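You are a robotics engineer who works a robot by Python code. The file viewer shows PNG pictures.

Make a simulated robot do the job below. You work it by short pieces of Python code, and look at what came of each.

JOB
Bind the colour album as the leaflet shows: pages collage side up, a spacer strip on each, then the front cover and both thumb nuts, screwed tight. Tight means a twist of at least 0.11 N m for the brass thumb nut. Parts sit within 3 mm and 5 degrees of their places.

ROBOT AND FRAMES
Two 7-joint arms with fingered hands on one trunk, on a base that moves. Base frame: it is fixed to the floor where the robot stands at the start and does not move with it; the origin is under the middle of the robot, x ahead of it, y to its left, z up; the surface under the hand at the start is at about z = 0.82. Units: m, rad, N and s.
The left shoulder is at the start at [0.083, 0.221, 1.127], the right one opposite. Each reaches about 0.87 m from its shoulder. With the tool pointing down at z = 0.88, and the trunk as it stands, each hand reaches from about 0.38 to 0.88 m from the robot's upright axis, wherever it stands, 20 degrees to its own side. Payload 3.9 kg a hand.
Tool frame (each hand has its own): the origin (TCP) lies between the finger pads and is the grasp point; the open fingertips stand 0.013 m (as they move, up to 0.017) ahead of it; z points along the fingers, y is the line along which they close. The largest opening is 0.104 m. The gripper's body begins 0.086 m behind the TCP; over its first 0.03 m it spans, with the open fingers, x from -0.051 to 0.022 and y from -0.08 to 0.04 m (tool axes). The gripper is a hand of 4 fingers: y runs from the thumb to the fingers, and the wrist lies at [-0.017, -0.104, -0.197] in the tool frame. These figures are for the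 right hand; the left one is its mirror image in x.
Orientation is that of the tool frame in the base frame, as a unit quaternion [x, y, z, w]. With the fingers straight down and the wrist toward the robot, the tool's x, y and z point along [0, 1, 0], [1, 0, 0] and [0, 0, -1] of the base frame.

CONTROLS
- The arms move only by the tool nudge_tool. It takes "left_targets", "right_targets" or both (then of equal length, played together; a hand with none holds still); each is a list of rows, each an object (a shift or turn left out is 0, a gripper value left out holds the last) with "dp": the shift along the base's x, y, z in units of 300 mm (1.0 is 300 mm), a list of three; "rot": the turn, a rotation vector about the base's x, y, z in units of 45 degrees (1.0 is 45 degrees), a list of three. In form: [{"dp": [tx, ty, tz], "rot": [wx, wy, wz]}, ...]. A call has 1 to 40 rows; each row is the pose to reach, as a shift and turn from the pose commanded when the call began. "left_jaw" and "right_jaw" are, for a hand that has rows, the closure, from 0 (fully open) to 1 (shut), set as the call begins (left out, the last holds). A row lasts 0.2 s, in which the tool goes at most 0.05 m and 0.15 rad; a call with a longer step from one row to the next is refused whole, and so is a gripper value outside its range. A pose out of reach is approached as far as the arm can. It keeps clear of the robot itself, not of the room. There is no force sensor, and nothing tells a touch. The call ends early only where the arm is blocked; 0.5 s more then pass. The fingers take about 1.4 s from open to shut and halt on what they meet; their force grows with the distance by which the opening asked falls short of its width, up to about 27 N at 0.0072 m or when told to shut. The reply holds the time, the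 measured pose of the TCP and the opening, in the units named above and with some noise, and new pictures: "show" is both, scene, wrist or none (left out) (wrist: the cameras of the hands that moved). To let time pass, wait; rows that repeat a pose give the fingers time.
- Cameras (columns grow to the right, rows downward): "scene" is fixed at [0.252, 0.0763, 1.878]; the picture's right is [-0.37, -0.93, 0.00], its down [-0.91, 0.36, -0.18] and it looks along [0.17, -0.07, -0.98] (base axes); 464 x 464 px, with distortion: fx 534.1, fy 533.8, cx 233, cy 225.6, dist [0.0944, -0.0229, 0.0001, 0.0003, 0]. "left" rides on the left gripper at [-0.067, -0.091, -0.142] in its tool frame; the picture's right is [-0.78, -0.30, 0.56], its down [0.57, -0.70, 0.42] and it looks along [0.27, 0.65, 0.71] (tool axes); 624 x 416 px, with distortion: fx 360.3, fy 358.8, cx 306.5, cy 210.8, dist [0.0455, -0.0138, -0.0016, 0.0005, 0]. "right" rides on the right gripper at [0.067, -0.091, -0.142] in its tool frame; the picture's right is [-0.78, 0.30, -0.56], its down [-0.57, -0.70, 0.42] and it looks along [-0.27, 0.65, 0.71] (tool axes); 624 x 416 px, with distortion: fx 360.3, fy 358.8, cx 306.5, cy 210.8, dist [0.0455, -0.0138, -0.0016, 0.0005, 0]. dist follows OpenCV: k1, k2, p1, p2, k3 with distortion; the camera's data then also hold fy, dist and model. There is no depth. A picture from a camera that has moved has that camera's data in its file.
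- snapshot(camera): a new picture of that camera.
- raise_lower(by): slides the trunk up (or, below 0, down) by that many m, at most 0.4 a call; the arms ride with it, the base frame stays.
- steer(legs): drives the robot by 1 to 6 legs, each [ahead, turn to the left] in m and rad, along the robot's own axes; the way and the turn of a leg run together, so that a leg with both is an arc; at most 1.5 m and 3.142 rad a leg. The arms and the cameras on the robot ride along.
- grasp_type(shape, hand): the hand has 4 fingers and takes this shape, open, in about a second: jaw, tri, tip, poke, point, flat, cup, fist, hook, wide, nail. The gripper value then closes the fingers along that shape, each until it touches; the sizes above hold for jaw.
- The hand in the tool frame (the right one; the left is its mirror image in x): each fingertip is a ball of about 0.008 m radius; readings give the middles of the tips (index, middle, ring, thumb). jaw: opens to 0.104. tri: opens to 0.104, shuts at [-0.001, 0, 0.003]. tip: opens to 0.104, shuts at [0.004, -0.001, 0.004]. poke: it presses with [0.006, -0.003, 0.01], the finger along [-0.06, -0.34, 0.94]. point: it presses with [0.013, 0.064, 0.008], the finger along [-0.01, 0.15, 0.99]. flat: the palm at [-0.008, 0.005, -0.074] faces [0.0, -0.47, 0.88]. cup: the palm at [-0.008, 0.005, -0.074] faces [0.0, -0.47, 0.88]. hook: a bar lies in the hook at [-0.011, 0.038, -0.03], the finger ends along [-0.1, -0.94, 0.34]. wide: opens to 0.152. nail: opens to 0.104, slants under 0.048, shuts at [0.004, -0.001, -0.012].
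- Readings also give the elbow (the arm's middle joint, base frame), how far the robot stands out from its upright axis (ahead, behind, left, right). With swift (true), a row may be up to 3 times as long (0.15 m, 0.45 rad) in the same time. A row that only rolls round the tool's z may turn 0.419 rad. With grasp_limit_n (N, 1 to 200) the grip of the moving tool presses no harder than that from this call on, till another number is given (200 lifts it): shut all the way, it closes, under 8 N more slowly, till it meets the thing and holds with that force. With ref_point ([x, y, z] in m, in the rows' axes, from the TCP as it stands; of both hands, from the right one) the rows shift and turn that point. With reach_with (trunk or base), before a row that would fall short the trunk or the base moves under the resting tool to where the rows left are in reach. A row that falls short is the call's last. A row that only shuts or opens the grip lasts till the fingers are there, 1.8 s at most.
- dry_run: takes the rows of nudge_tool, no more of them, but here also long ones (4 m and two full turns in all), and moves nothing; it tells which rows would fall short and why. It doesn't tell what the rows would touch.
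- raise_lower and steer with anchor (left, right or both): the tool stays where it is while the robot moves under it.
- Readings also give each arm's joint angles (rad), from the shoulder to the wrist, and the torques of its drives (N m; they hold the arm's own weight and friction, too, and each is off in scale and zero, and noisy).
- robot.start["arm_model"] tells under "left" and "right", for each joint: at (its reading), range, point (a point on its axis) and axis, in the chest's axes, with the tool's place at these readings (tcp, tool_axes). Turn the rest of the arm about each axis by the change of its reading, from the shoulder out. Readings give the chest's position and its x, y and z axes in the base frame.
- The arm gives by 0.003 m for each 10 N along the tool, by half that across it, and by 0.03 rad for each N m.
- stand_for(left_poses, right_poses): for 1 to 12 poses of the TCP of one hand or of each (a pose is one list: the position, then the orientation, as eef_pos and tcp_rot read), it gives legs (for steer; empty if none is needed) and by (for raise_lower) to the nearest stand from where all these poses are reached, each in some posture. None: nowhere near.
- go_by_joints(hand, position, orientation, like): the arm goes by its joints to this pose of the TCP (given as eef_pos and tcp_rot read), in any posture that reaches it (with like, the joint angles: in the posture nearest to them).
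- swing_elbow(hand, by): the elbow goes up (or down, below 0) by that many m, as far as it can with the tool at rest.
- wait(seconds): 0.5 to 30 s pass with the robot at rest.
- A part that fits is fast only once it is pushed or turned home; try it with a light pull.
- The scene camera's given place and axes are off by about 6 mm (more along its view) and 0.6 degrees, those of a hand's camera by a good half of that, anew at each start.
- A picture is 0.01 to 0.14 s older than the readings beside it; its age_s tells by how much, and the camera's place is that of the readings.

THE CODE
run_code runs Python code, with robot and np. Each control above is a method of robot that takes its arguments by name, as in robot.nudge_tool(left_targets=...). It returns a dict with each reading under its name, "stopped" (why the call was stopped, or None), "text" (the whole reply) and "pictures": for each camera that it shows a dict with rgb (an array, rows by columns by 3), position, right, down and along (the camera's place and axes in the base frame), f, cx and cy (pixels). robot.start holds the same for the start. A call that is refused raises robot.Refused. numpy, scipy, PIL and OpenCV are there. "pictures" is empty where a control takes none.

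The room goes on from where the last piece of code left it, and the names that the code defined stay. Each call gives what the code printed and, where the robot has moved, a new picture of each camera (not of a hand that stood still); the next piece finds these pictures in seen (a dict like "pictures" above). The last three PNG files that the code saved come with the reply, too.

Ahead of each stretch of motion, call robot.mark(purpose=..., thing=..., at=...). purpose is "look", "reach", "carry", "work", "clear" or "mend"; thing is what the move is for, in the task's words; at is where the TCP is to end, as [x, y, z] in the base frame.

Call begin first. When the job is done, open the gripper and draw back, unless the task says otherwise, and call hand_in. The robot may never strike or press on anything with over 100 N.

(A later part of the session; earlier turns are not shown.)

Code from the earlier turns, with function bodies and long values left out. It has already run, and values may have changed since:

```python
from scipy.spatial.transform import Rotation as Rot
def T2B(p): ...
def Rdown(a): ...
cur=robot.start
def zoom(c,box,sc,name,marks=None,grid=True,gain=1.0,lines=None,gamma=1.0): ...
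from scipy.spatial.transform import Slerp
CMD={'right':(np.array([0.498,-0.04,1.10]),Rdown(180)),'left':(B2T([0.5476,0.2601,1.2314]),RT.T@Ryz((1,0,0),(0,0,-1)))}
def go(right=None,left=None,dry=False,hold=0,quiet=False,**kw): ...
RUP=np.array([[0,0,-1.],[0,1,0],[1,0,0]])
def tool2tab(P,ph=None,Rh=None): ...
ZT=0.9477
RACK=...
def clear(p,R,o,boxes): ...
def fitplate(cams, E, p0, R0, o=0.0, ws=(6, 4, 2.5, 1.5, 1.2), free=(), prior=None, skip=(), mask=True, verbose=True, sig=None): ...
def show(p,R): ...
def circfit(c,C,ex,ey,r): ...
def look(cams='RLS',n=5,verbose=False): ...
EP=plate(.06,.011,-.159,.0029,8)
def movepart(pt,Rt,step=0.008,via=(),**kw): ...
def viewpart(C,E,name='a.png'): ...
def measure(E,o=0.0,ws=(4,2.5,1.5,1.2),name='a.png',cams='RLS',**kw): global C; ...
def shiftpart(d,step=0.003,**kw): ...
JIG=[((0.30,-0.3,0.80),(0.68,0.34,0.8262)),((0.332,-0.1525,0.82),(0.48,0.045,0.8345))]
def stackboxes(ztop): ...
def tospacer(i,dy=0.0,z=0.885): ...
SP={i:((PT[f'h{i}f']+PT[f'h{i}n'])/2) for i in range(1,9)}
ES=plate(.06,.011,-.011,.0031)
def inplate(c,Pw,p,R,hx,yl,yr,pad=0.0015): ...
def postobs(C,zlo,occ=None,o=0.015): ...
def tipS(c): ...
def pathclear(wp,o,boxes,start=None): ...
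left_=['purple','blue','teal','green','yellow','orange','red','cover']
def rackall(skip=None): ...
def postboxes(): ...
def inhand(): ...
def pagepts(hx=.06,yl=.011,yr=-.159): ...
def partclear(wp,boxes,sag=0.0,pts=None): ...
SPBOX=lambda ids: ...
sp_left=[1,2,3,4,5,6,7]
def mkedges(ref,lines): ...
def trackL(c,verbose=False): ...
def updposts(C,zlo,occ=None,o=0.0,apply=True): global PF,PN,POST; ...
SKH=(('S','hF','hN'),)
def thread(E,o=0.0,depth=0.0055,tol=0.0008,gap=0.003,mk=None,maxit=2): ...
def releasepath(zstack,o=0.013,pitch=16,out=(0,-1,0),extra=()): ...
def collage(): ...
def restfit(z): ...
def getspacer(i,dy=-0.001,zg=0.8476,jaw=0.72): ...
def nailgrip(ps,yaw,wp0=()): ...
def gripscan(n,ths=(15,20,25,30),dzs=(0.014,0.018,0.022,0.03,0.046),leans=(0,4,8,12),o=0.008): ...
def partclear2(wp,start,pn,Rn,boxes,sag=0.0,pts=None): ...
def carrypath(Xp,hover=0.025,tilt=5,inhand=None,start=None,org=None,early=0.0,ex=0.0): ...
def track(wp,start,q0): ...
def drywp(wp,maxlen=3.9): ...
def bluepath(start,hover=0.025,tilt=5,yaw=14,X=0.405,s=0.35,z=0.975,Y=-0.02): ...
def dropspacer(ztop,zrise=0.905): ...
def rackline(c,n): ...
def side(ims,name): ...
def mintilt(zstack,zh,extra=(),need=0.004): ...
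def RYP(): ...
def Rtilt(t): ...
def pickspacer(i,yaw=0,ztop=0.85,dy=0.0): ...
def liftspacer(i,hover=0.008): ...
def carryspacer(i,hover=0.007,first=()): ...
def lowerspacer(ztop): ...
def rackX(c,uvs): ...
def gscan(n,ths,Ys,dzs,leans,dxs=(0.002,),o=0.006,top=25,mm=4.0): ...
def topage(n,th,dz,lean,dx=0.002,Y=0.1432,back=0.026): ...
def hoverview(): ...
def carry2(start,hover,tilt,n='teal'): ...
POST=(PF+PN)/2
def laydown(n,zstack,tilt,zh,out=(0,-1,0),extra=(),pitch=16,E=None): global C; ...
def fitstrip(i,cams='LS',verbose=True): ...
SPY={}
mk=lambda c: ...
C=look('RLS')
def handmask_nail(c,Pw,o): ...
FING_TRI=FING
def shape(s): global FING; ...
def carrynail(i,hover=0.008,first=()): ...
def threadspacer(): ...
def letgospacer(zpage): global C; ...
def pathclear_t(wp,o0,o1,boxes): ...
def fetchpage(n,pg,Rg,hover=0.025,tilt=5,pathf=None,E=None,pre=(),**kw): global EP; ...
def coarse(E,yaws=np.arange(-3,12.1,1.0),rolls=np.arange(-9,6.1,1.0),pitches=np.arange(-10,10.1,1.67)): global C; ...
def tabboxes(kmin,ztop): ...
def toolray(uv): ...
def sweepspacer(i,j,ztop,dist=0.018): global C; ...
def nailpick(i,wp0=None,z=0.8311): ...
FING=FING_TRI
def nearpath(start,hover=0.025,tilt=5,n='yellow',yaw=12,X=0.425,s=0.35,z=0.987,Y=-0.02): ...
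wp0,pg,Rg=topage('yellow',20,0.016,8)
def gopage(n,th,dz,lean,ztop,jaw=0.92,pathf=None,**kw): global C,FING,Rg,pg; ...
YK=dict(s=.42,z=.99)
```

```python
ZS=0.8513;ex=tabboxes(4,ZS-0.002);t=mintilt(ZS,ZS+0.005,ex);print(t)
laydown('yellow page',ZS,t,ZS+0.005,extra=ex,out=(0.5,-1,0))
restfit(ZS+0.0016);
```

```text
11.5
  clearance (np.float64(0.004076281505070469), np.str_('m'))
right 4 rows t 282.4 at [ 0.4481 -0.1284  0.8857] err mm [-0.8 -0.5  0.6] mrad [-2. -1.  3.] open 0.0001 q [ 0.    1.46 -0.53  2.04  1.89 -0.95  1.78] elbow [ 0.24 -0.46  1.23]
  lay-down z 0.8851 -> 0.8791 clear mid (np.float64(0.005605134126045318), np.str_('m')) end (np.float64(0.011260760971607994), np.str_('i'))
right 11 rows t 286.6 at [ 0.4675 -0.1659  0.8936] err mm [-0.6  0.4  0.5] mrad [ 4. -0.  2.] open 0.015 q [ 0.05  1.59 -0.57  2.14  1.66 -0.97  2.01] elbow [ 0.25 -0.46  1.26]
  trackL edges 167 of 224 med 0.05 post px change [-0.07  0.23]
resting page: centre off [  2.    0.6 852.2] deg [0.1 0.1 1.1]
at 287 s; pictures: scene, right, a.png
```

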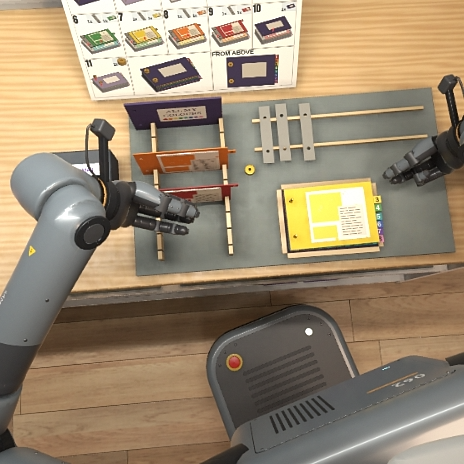

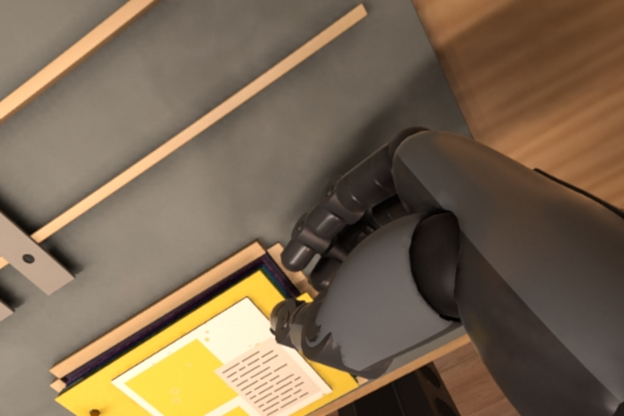

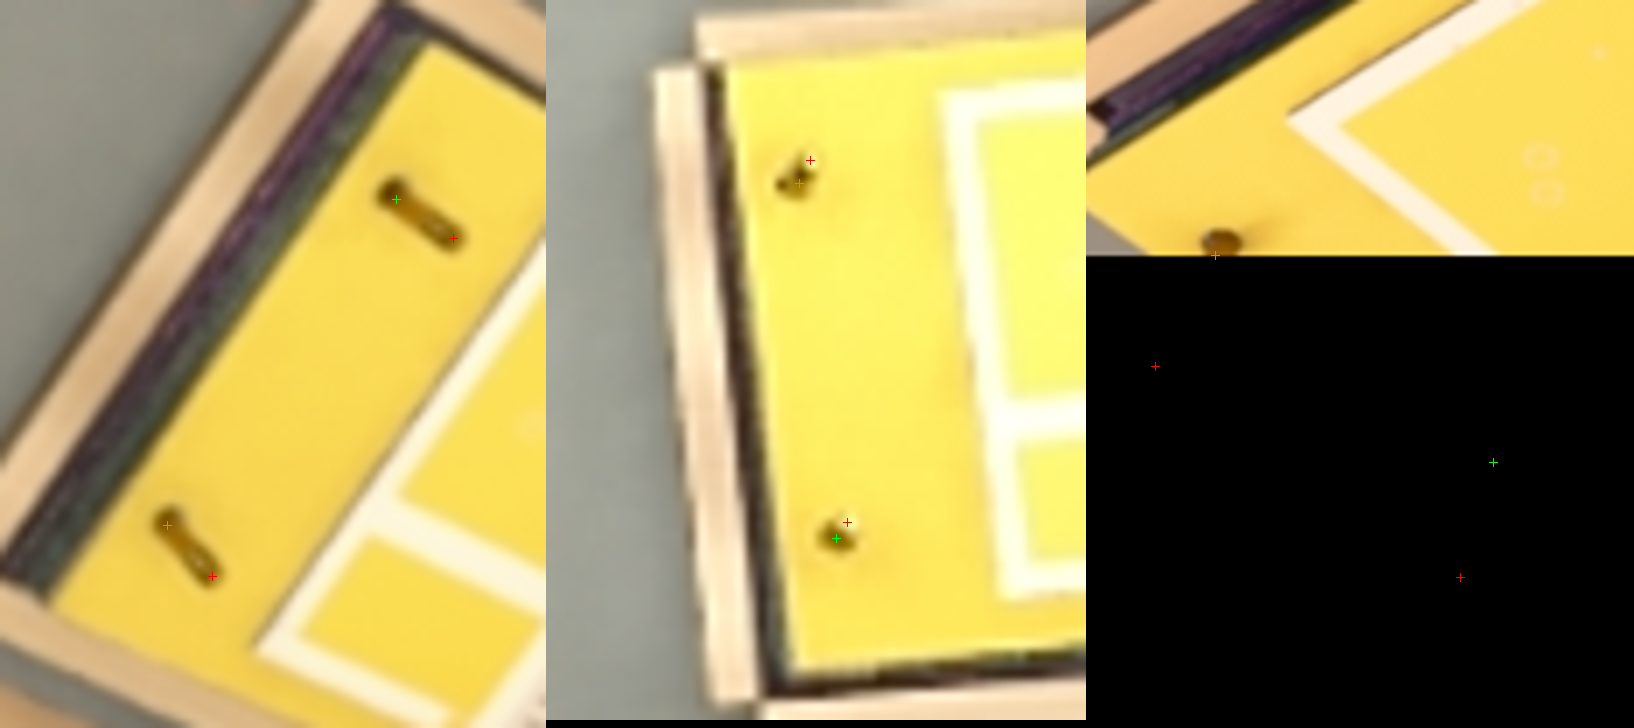

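```python
def overspacer(i,ztop):
    global C
    p,R=CMD['right'];Rs=Rdown(81+SPY[i]);t=SP[i]-Rs@np.array([0.0046,-0.0012,0]);t[2]=0.872
    mid=Slerp([0,1],Rot.from_matrix([R,Rs]))(0.5).as_matrix()
    wp=[((p+t)/2*[1,1,0]+[0,0,0.915],mid,0.035,1.5),(t,Rs,0.035)]
    print('  path',pathclear(wp,0.06,JIG+SPBOX(sp_left)+postboxes()+rackall()+stackboxes(ztop)))
    tx=drywp(wp+[(t-[0,0,.041],Rs,0.01)])[1]
    if 'every row is in reach' not in tx: print(tx);raise RuntimeError('reach')
    robot.mark(purpose='reach',thing='spacer strip',at=list(T2B(t-[0,0,0.041])))
    go(right=wp);shape('nail')
    C=look('RLS')
    p,R,dc=fitplate(C,ES,SP[i].copy(),np.eye(3),0.095,ws=(4,3,2,1.2),free=('R',),prior=[.005,.005,.0002,.002,.002,.05],verbose=False)
    y=np.degrees(Rot.from_matrix(R).as_rotvec()[2]);print(i,p,y,'was',SP[i])
    if np.linalg.norm(p[:2]-SP[i][:2])>0.002: raise RuntimeError('moved')
overspacer(3,0.856)
nailpick(3)
if abs(inhand()[0][2]+0.007)<0.004: carrynail(3)
```

```text
path (np.float64(20.5), 'i', 21, 22)
right 22 rows t 291.6 at [ 0.5872 -0.0264  0.8722] err mm [-1.1 -0.9  0.2] mrad [-4. -4.  2.] open 0.015 q [ 0.54  1.05 -0.82  1.76  1.44 -0.84 -0.56] elbow [ 0.34 -0.37  1.15]
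3 [ 0.5839 -0.0258  0.8397] -0.02540865127466971 was [ 0.5836 -0.0259  0.8393]
right 9 rows t 299.2 at [ 0.5879 -0.0249  0.8312] err mm [-0.4  0.6  0.1] mrad [-0.  2.  2.] open 0.0269 q [ 0.52  0.97 -0.86  1.66  1.42 -0.8  -0.62] elbow [ 0.34 -0.35  1.14]
   [[-0.0013, 0.0227, 0.0039], [0.0006, -0.0205, 0.0055]]
   [[0.0084, 0.0139, -0.0121], [-0.0002, -0.0179, -0.0123]] [[-0.0008, 0.0164, 0.0048], [0.0028, -0.0163, 0.005]]
   [[0.0084, 0.0139, -0.0121], [-0.0002, -0.0179, -0.0123]]
  trackL edges 128 of 224 med 0.05 post px change [0.18 0.14]
   R L:12 -0.02/0.12 N:8 -0.03/0.17 R:13 -0.07/0.11 hN:16 0.60/0.30 [ 0.5  0.   0.3 -0.   0.6 -0.1]
   L L:17 -0.16/0.34 F:4 0.03/0.06 N:8 0.14/0.04 R:13 -0.06/0.09 hN:16 0.07/0.13 
   S L:12 0.05/0.21 N:8 -0.03/0.13 R:13 0.15/0.13 hN:16 -0.26/0.10 
pose [ 0.5838 -0.0266  0.8549] deg [-0.03  0.16  2.43] far-post mm [178.55 -45.84 -17.48] near-post mm [178.73 -48.46 -17.08]
  in hand [ 0.0041 -0.0015 -0.0072]
right 10 rows t 304.6 at [0.4093 0.0218 0.8729] err mm [-0.5  0.3  0.5] mrad [-5.  5.  2.] open 0.015 q [ 0.24  1.1  -0.92  2.3   0.75 -0.8   0.06] elbow [ 0.28 -0.41  1.13]
   [[0.0084, 0.0139, -0.0121], [-0.0104, -0.0019, -0.0573], [-0.0302, -0.0041, -0.0636], [-0.0002, -0.0179, -0.0123]]
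  trackL edges 136 of 224 med 0.07 post px change [-0.14 -0.06]
   R L:12 0.04/0.10 N:8 0.63/0.75 R:13 0.08/0.23 hN:16 0.51/0.39 [ 0.2  0.1 -0.  -0.1  0.2 -0.1]
   L L:17 0.23/0.65 F:8 -0.35/0.18 N:8 0.03/0.07 R:9 0.24/0.15 hN:16 0.11/0.50 
   S L:9 0.08/0.47 N:5 -0.26/0.14 R:13 0.05/0.11 hN:12 0.08/0.27 
pose [0.4053 0.0203 0.8811] deg [-1.19 -0.08 -0.52] far-post mm [ 0.1  -0.68  8.88] near-post mm [0.22 0.29 8.98]
  in hand [ 0.0036 -0.0022 -0.0082]
at 305 s; pictures: scene, right, c.png, a.png, b.png
```

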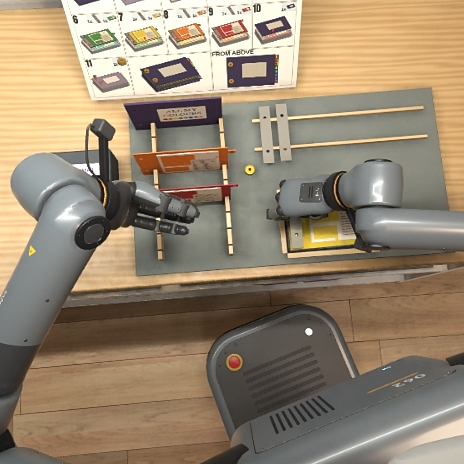

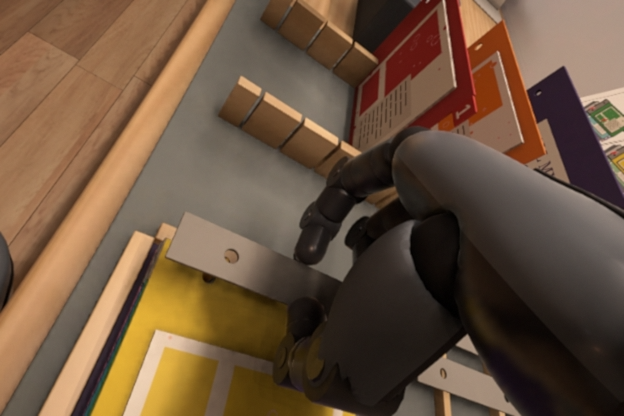

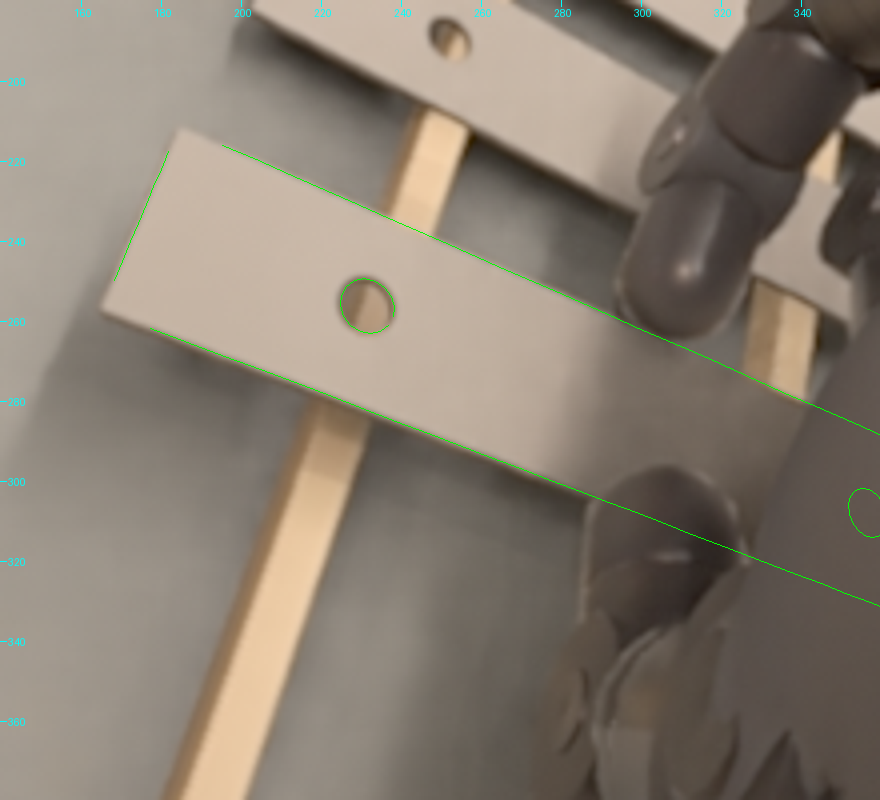

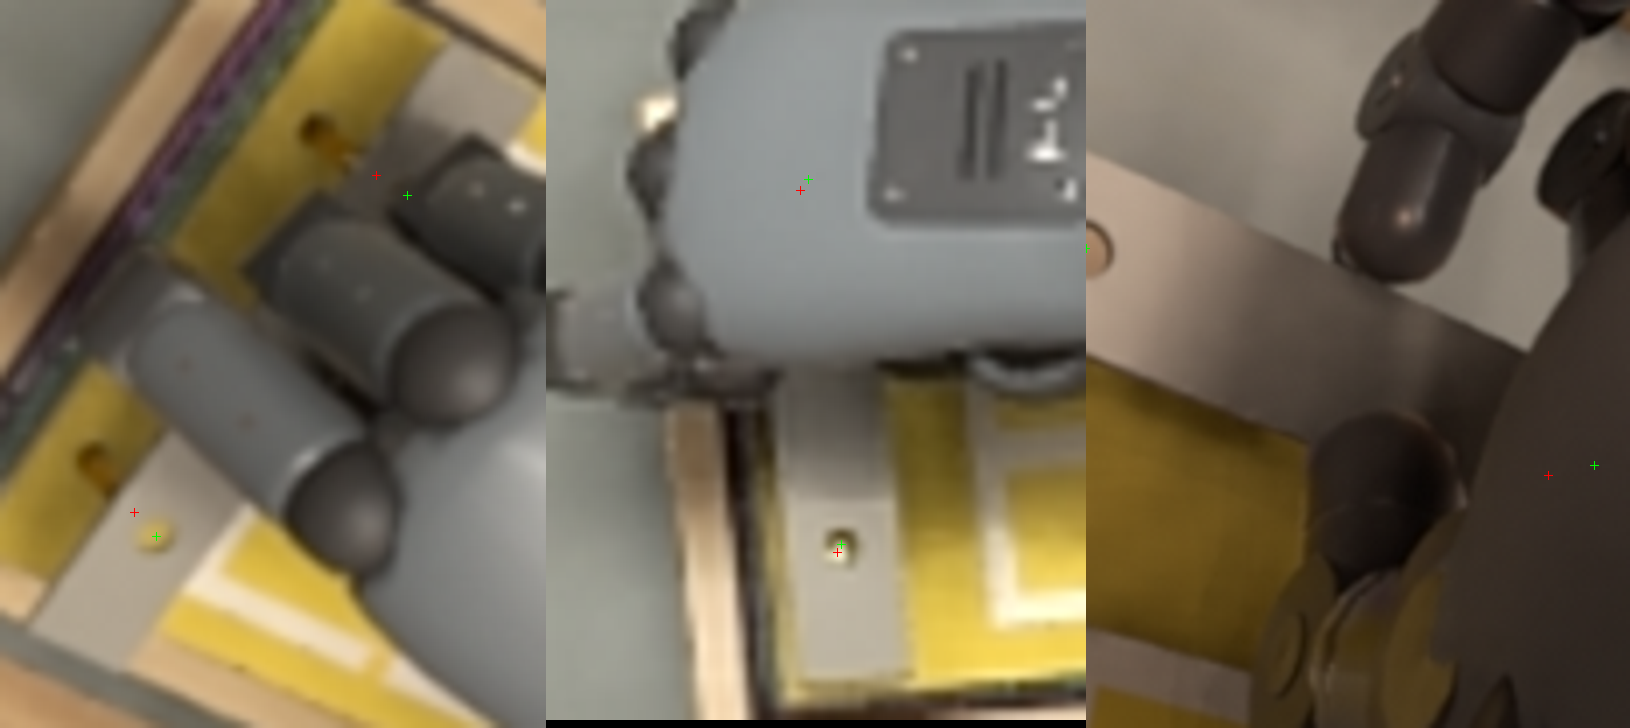

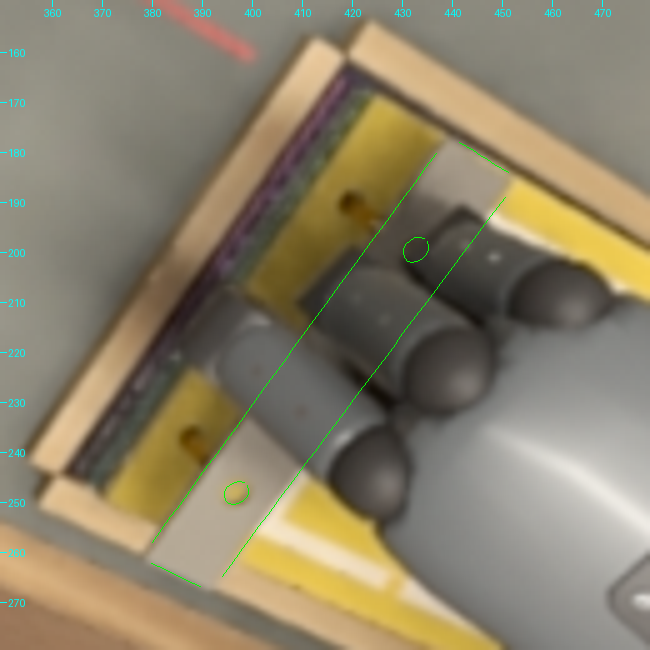

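```python
threadspacer()
```

```text
right 2 rows t 305.3 at [0.4088 0.0229 0.8673] err mm [-0.8  1.1  0.3] mrad [-5.  3. -1.] open 0.015 q [ 0.24  1.09 -0.93  2.29  0.76 -0.79  0.04] elbow [ 0.27 -0.4   1.13]
  trackL edges 136 of 224 med 0.07 post px change [0.13 0.08]
   R L:11 0.09/0.11 N:8 -0.01/0.70 R:13 0.01/0.27 [-0.  -0.4 -0.1  0.5 -0.   0.1]
   L L:16 0.21/0.42 F:8 -0.26/0.17 N:8 -0.79/0.13 R:8 0.07/0.10 hN:16 0.24/0.46 
   S L:10 -0.02/0.39 N:7 -0.38/0.39 R:13 0.14/0.12 
pose [0.4053 0.0203 0.8747] deg [-0.96  0.    0.22] far-post mm [ 0.05 -0.22  2.46] near-post mm [ 0.17 -0.15  2.67]
right 4 rows t 306.6 at [0.4091 0.0208 0.8601] err mm [-0.4 -1.1 -0.1] mrad [-2.  1. -1.] open 0.015 q [ 0.23  1.08 -0.94  2.27  0.75 -0.78  0.04] elbow [ 0.27 -0.4   1.13]
   [[0.0084, 0.0139, -0.0121], [-0.0104, -0.0019, -0.0573], [-0.0302, -0.0041, -0.0636], [-0.0002, -0.0179, -0.0123]] [7.04, 7.09, 4.69, 3.05, -1.21, 0.76, 0.02]
  trackL edges 139 of 224 med 0.06 post px change [0.17 0.1 ]
   R L:11 0.01/0.10 N:8 -0.09/0.72 R:13 0.01/0.24 [ 0.5 -0.1  0.1  0.2  0.7 -0.1]
   L L:16 0.14/0.46 F:8 -0.44/0.13 N:8 0.04/0.08 R:8 -0.01/0.09 
   S L:12 -0.30/0.44 N:7 -0.33/0.13 R:13 0.20/0.20 
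pose [0.4052 0.0199 0.867 ] deg [-0.04 -0.06  0.19] far-post mm [-0.02 -0.64 -5.21] near-post mm [ 0.1  -0.52 -5.08]
at 307 s; pictures: scene, right, a.png
```

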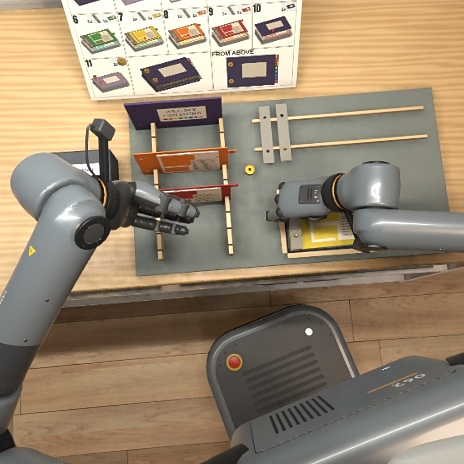

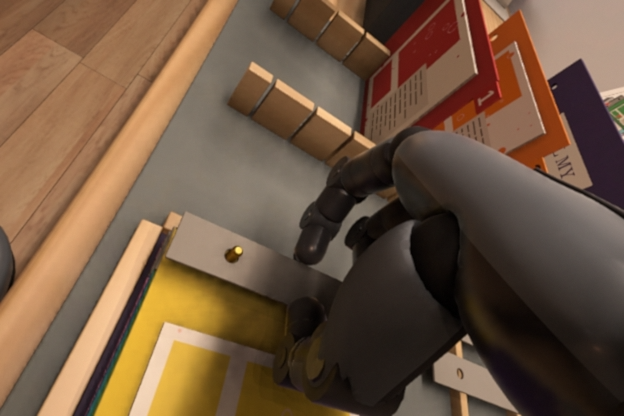

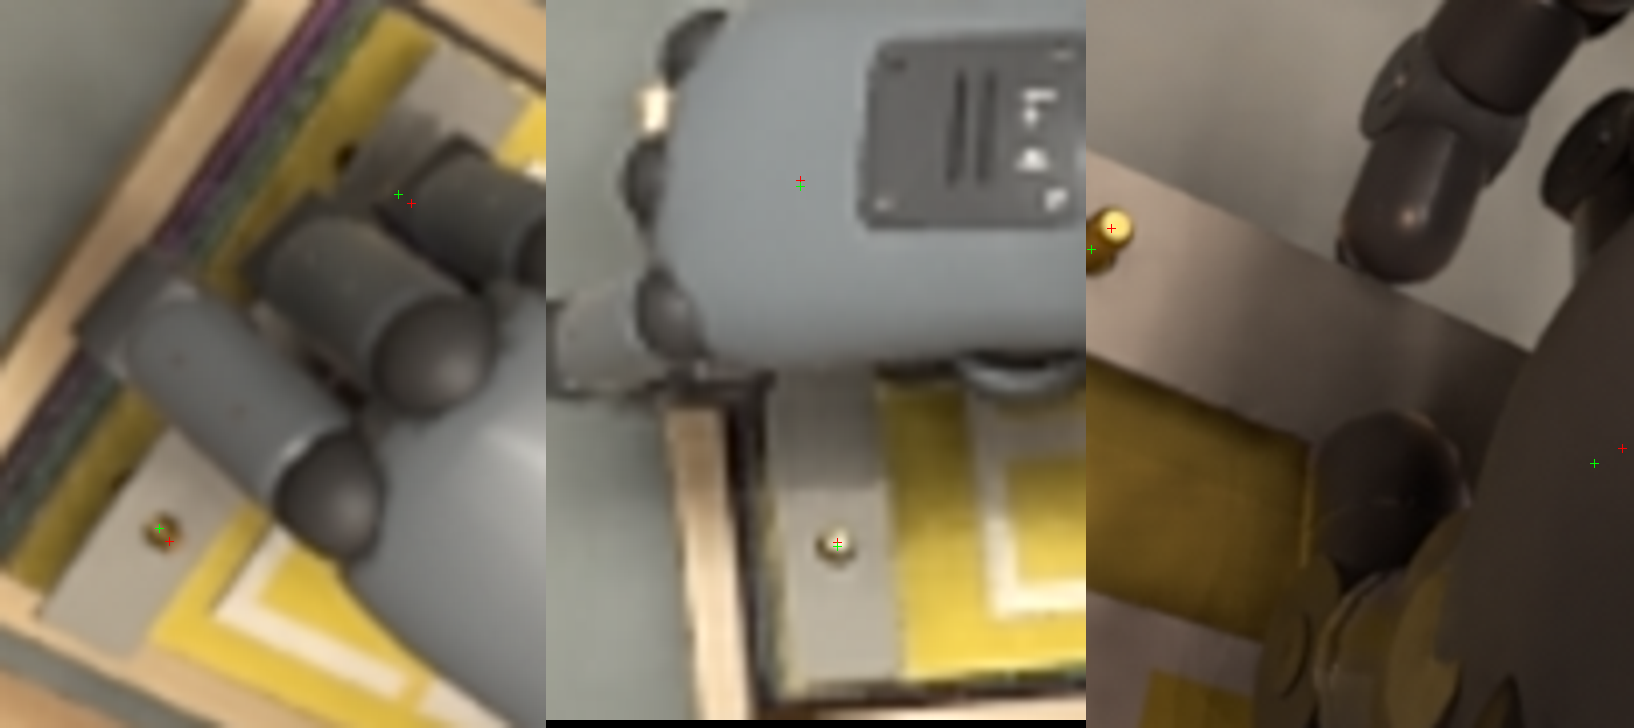

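```python
letgospacer(0.8529)
def releasepath(zstack,o=0.013,pitch=16,out=(0,-1,0),extra=()):
    p,R=CMD['right'];boxes=JIG+stackboxes(zstack)+SPBOX(sp_left)+list(extra);out=np.array(out,float)/np.linalg.norm(out)
    ax=np.cross([0,0,1],R[:,2]);ax/=np.linalg.norm(ax);R2=Rot.from_rotvec(ax*np.radians(pitch)).as_matrix()@R;p2=p+out*0.003
    while min(clear(p2+out*d+[0,0,-0.001],R2,o,boxes)[0] for d in(0,0.01,0.02,0.03))>0.004: p2=p2+[0,0,-0.001]
    p3=p2+out*SLIDE
    if SLIDE>0.03:
        while min(clear(p3+[0,0,-0.001],R2,o,boxes)[0],clear((p3+[0,0,-0.001]+p2+out*0.012)/2,R2,o,boxes)[0])>0.004 and p3[2]>p2[2]-0.01: p3=p3+[0,0,-0.001]
    Rm=Rot.from_rotvec(ax*np.radians(pitch/2)).as_matrix()@R
    print('  lay-down z',round(p[2],4),'->',round(p2[2],4),round(p3[2],4),'clear mid',clear((p+p2)/2,Rm,o,boxes),'end',clear(p3,R2,o,boxes))
    return [(p2,R2,0.012),(p2+out*0.012,R2,0.008),(p3,R2,0.008),(p3+out*0.016+[0,0,0.014],R2,0.02)]
SLIDE=0.04
gopage('orange',20,0.016,8,0.857)
```

```text
right 3 rows t 309.2 at [0.4092 0.0214 0.9006] err mm [-0.4 -0.5  0.6] mrad [-2.  1. -1.] open 0.0309 q [ 0.26  1.14 -0.88  2.37  0.81 -0.84  0.08] elbow [ 0.28 -0.41  1.14]
path (np.float64(0.1), 'm', 16, 17)
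Traceback (most recent call last):
  File "code130", line 14, in <module>
    gopage('orange',20,0.016,8,0.857)
    ~~~~~~^^^^^^^^^^^^^^^^^^^^^^^^^^^
  File "code124", line 7, in gopage
    if c[0]<3: raise RuntimeError('path')
               ^^^^^^^^^^^^^^^^^^^^^^^^^^
RuntimeError: path
at 309 s; pictures: scene, right, b.png
```

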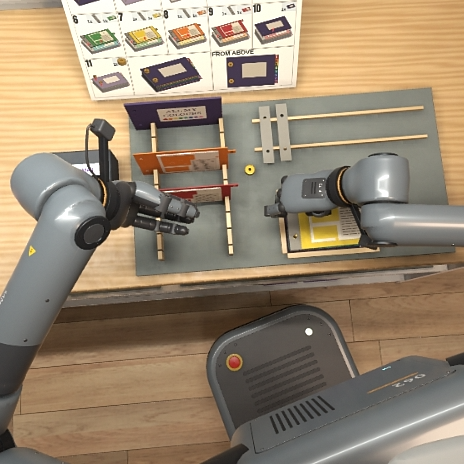

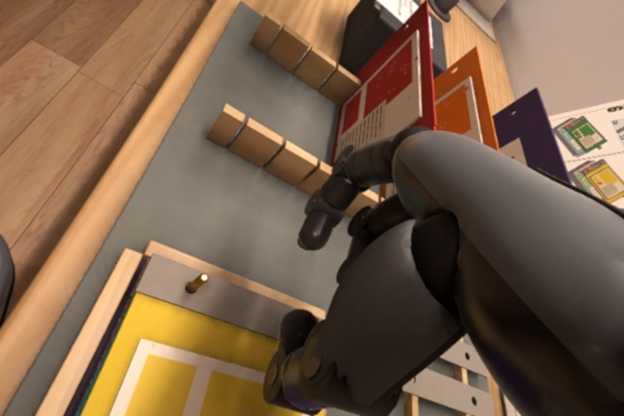

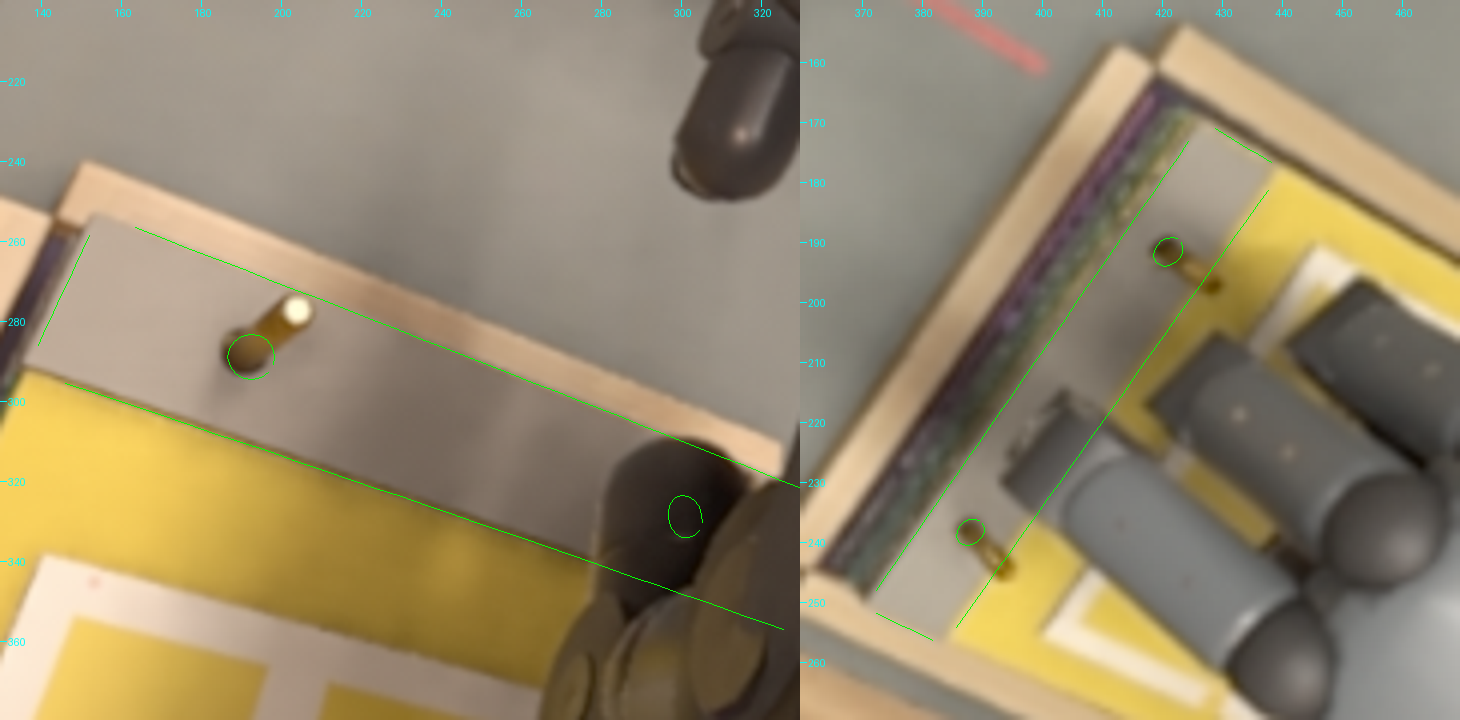

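```python
gopage('orange',20,0.016,8,0.857,jaw=0.87,back=0.04)
```

```text
path (np.float64(9.4), 'm', 16, 17)
[136. 136. 136. 136. 131. 109.  87.  80.  81.  77.  62.  42.  24.  17.  25.  38.  26.  19.  19.  22.  20.  16.  15.]
right 17 rows t 314.0 at [0.5163 0.1068 0.9445] err mm [-0.8  0.9 -0.7] mrad [-5. -3.  1.] open 0.0134 q [-0.3   0.13 -0.44  2.02  0.22 -0.38  1.1 ] elbow [ 0.08 -0.23  0.99]
[[0.532  0.1119 0.9523]
 [0.5316 0.1049 0.933 ]
 [0.5019 0.0466 0.9352]
 [0.5012 0.1121 0.9424]]
at 314 s; pictures: scene, right, a.png
```

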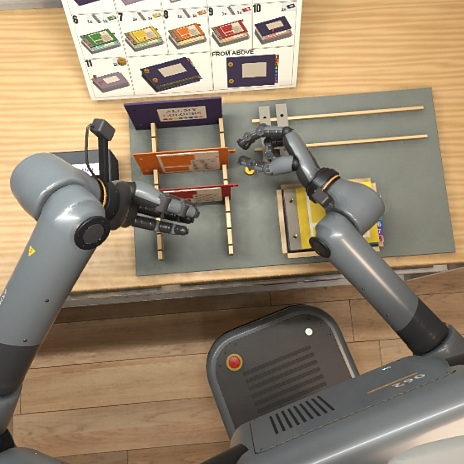

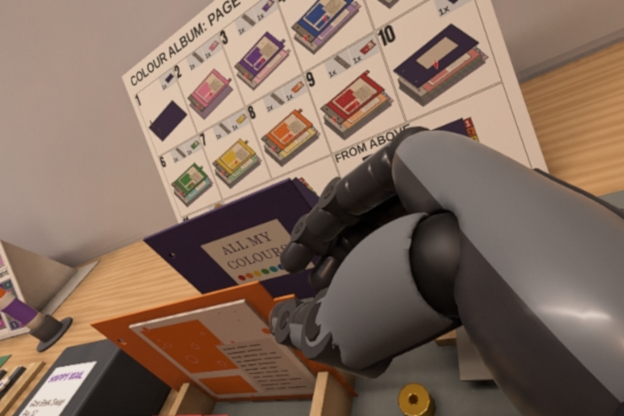

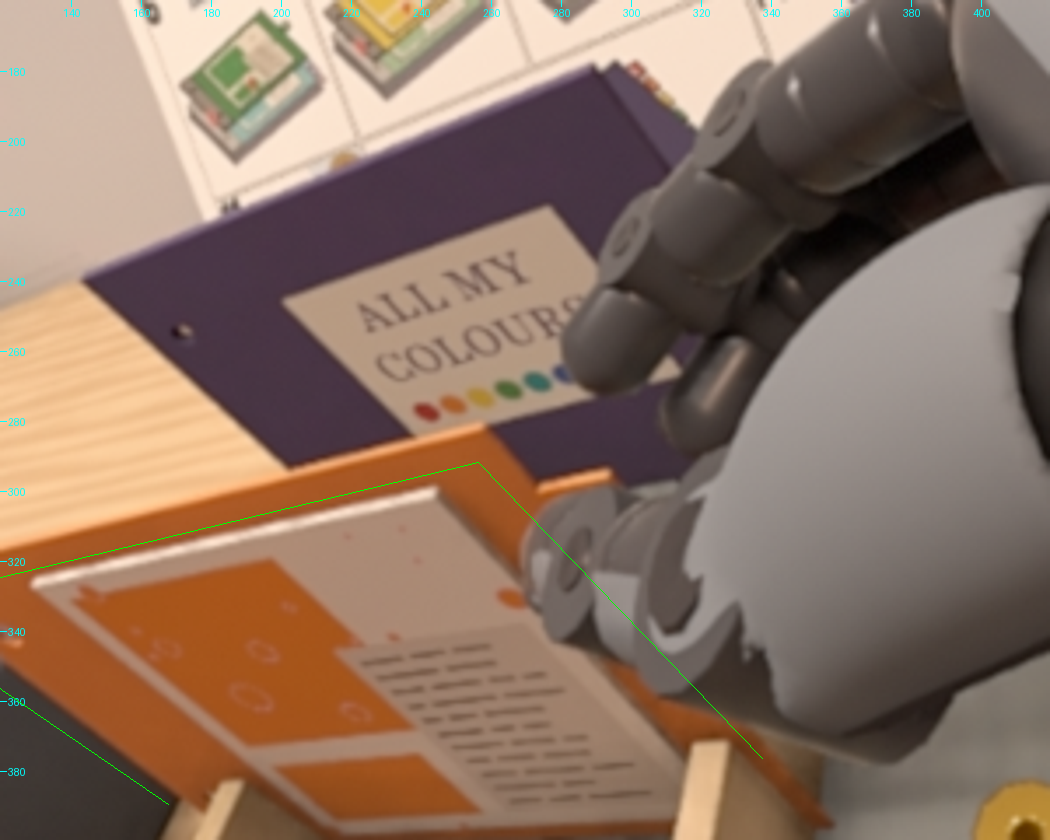

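```python
print(rackX(C['R'],[(258,282.5),(92,325)]))
xo=rackX(C['R'],[(258,282.5)])[0]
RACK['orange']=(xo[0]-0.0015,2);pg=np.array([xo[0]+0.0003,0.1432+np.clip(xo[1]-0.136,-.002,.002)*0.5,ZT-0.016]);print(pg)
fetchpage('orange',pg,Rg,pre=[(pg-Rg[:,2]*0.033+[0.002,0,0],Rg,0.008)])
hoverview()
```

```text
[[0.5274, 0.1376, 0.9477], [0.5272, 0.3048, 0.9477]]
[0.5277 0.144  0.9317]
right 7 rows t 315.7 at [0.5268 0.1439 0.9327] err mm [-0.9 -0.1  1. ] mrad [-4. -4.  0.] open 0.0134 q [-0.23  0.02 -0.45  1.89  0.17 -0.36  1.07] elbow [ 0.09 -0.2   0.99]
[[0.007, 0.0046, 0.0031], [-0.0107, 0.0049, 0.0028], [-0.0303, -0.0072, -0.0581], [0.0003, -0.0069, 0.0017]]
right 23 rows t 322.2 at [ 0.4499 -0.1281  0.91  ] err mm [-0.  -0.8  1.2] mrad [-1.  2.  1.] open 0.0 q [-0.16  1.28 -0.24  2.01  1.85 -1.17  1.75] elbow [ 0.21 -0.46  1.18]
[[0.0073, 0.0053, 0.0035], [-0.0107, 0.0049, 0.0028], [-0.0309, -0.0049, -0.0661], [0.0004, -0.0064, 0.0025]]
coarse [[332.8, -4.0, 0.0, -1.0], [331.2, -4.0, 1.7, -1.0], [329.6, -4.0, 0.0, 0.0]]
  trackL edges 139 of 224 med 0.05 post px change [ 0.08 -0.03]
   R L:30 -0.05/0.09 F:30 0.00/0.19 N:30 0.05/0.13 R:6 -0.33/0.15 hF:16 0.00/0.24 hN:16 0.03/0.20 [-0.6  1.1 -0.4 -2.8 -0.7 -0.3]
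   L L:30 0.04/0.22 F:30 -0.03/0.17 N:30 0.05/0.14 R:23 -0.09/0.04 hF:16 -0.06/0.17 hN:16 -0.04/0.19 
   S L:30 -0.23/0.15 F:30 0.07/0.18 N:30 -0.03/0.11 R:22 0.28/0.11 
pose [0.4054 0.0208 0.8894] deg [-8.63  1.46  0.6 ] far-post mm [ 0.15  0.46 16.21] near-post mm [ 0.3   0.22 18.24]
(array([ 0.0106, -0.0143,  0.1558]), array([[ 0.9408,  0.3361,  0.0436],
       [ 0.0707, -0.069 , -0.9951],
       [-0.3315,  0.9393, -0.0887]]))
at 322 s; pictures: scene, right, a.png, b.png
```

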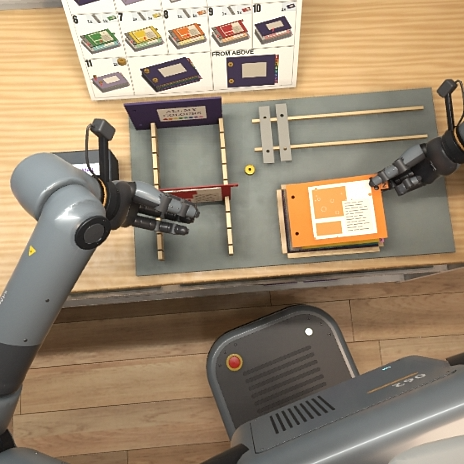

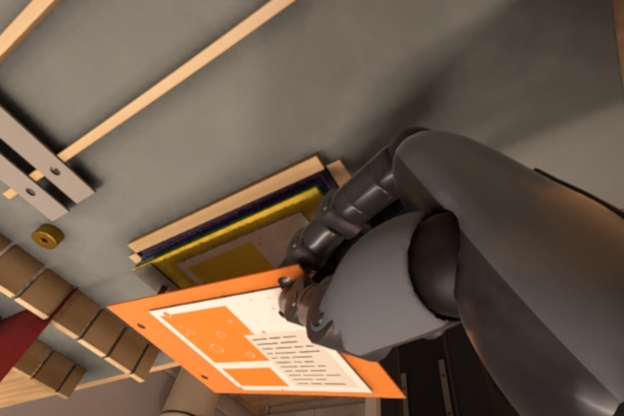

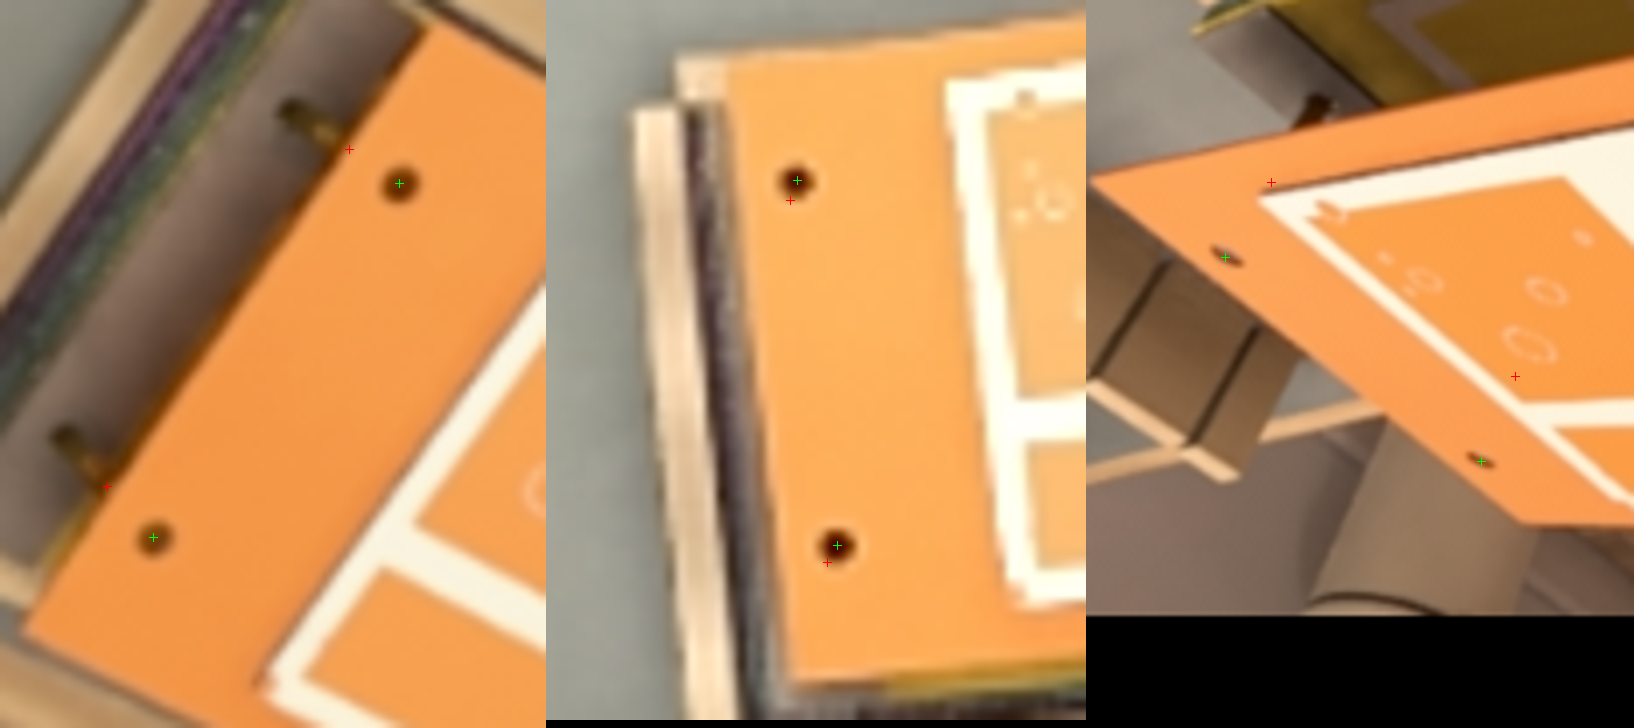

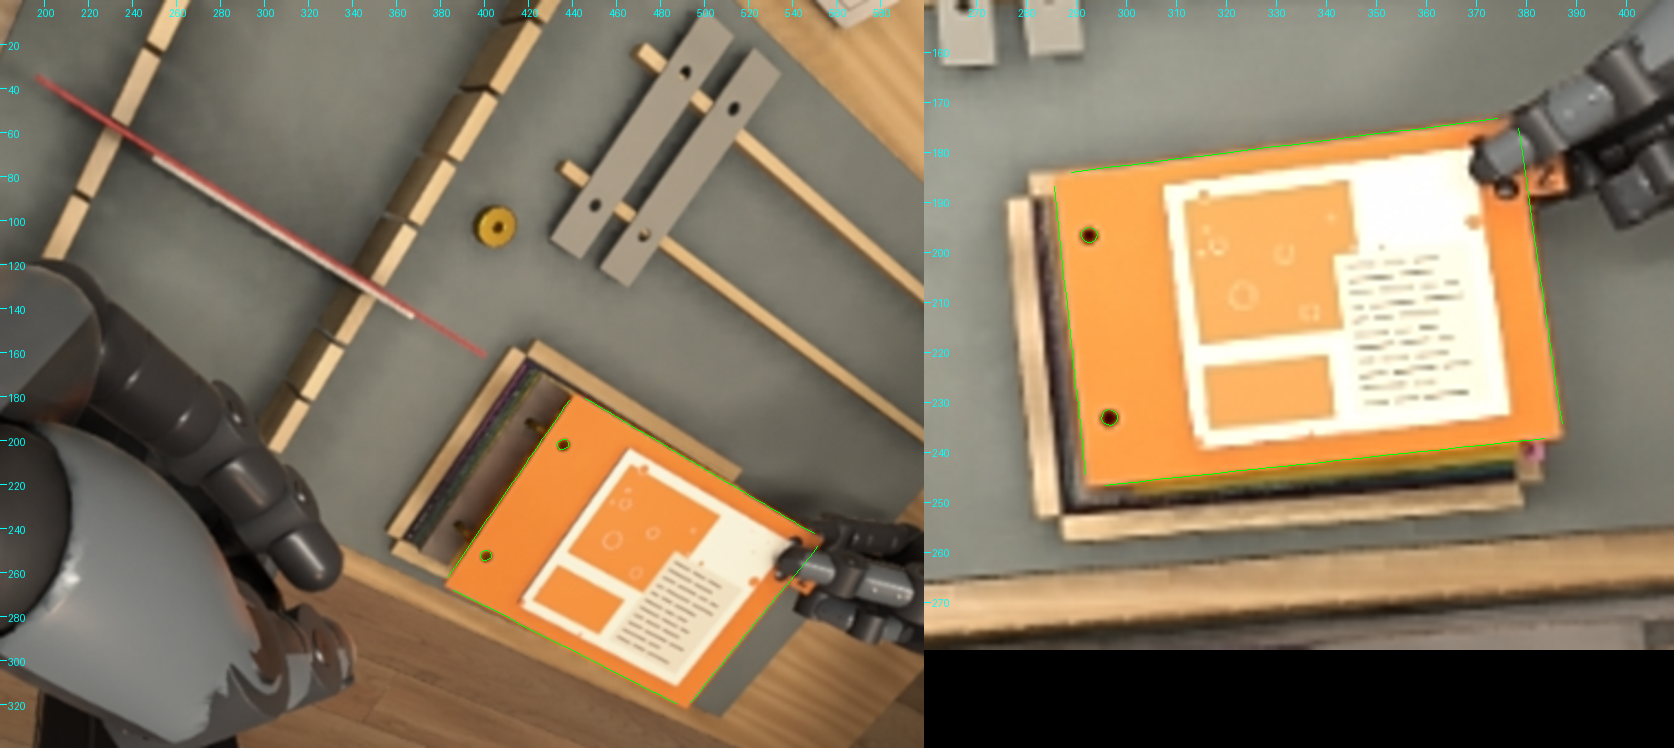

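```python
ZS=0.8549;ex=tabboxes(3,ZS-0.002);t=mintilt(ZS,0.866,ex);print(t)
movepart(POST+[0,0,.0045],Rtilt(max(t,8.5)))
measure(EP,skip=SKH,name=None);print(inhand()[0],cur['right_fingertips'])
thread(EP)
```

```text
10.0
right 3 rows t 323.1 at [ 0.4486 -0.1274  0.9027] err mm [-0.1 -0.1  1.9] mrad [-0.  3. -3.] open 0.0 q [-0.17  1.28 -0.26  2.03  1.8  -1.13  1.77] elbow [ 0.21 -0.46  1.18]
  trackL edges 138 of 224 med 0.06 post px change [-0.09 -0.02]
   R L:30 -0.03/0.34 F:30 0.06/0.25 N:30 0.03/0.12 R:5 -0.76/0.19 hF:16 -0.10/0.25 hN:16 0.02/0.12 [-0.8  0.2 -0.3 -0.9 -1.5  0.2]
   L L:30 -0.01/0.10 F:29 -0.27/0.32 N:30 0.03/0.17 R:23 -0.04/0.05 hF:16 -0.03/0.21 hN:16 -0.03/0.28 
   S L:30 -0.19/0.20 F:29 0.06/0.53 N:26 -0.33/0.28 R:22 0.15/0.16 
pose [0.4055 0.0209 0.8773] deg [-9.95 -0.05  0.06] far-post mm [0.25 0.26 5.09] near-post mm [0.37 0.54 5.23]
[ 0.0101 -0.014   0.1555] [[0.0073, 0.0053, 0.0035], [-0.0107, 0.0049, 0.0028], [-0.0309, -0.0049, -0.0661], [0.0004, -0.0064, 0.0025]]
right 5 rows t 324.2 at [ 0.4495 -0.1281  0.8906] err mm [ 1.  -0.6  0.5] mrad [-0. -1. -5.] open 0.0 q [-0.16  1.26 -0.28  2.01  1.78 -1.13  1.76] elbow [ 0.21 -0.45  1.17]
  expect z -5.5 [6.01, 13.47, 5.57, 1.34, -0.11, 0.2, -0.1]
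  trackL edges 140 of 224 med 0.06 post px change [0.05 0.15]
   R L:30 -0.02/0.19 F:30 -0.03/0.23 N:30 0.03/0.15 R:9 -0.81/0.08 [-0.5  0.7 -0.1 -1.6 -0.4 -0.3]
   L L:30 0.02/0.08 F:30 -0.16/0.37 N:29 -0.04/0.41 R:23 -0.05/0.09 
   S L:30 -0.26/0.31 F:27 -0.14/0.46 N:30 -0.42/0.30 R:21 0.12/0.20 
pose [0.406  0.0211 0.8665] deg [-10.02   0.53  -0.07] far-post mm [ 0.72  0.36 -6.01] near-post mm [ 0.84  0.85 -5.17]
at 324 s; pictures: scene, right, a.png
```

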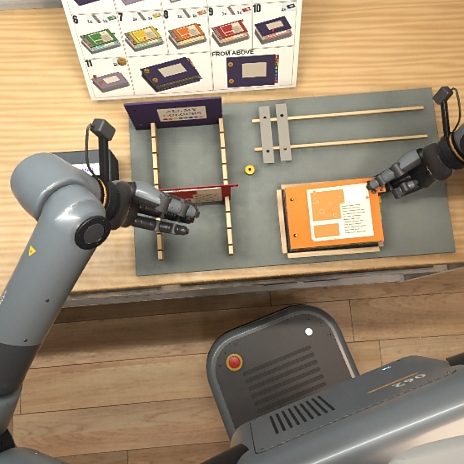

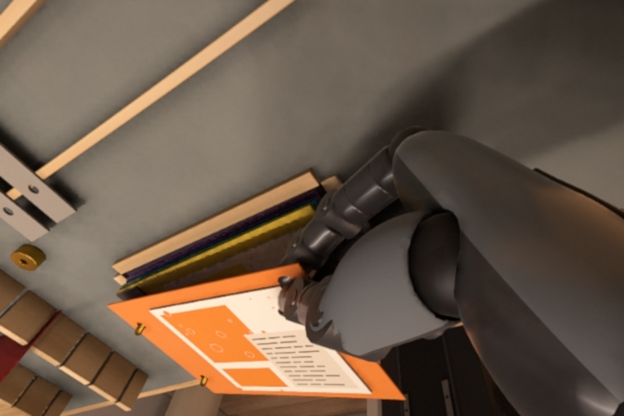

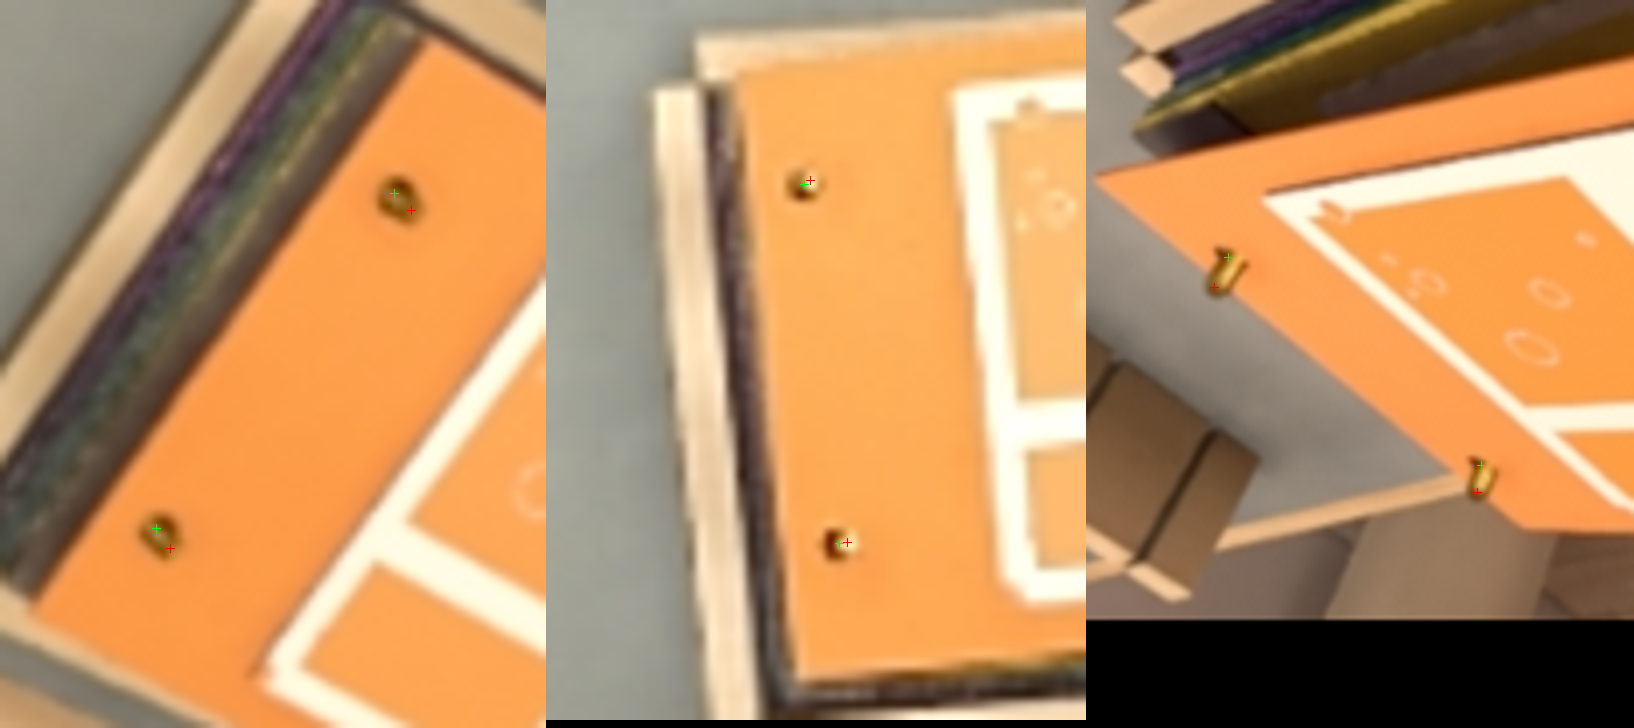

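```python
t=mintilt(ZS,ZS+0.005,ex);print(t)
laydown('orange page',ZS,t,ZS+0.005,extra=ex,out=(0.1,-1,0))
restfit(ZS+0.0016);
```

```text
12.5
  clearance (np.float64(0.00524281523377472), np.str_('m'))
right 3 rows t 325.3 at [ 0.4484 -0.1269  0.8901] err mm [-0.   0.3 -0.1] mrad [-2.  3. -1.] open 0.0 q [-0.14  1.28 -0.3   2.04  1.74 -1.13  1.8 ] elbow [ 0.21 -0.45  1.18]
  lay-down z 0.8902 -> 0.8822 0.8722 clear mid (np.float64(0.005851301770758934), np.str_('m')) end (np.float64(0.016189376219931315), np.str_('m'))
right 13 rows t 329.8 at [ 0.455  -0.1844  0.8878] err mm [0.7 1.5 1.6] mrad [ 3. -4.  0.] open 0.0125 q [-0.22  1.48 -0.29  2.14  1.57 -1.06  1.94] elbow [ 0.22 -0.47  1.24]
  trackL edges 138 of 224 med 0.05 post px change [0.06 0.15]
resting page: centre off [  1.6   1.2 855.8] deg [-0.   0.1  0.7]
at 330 s; pictures: scene, right, a.png
```

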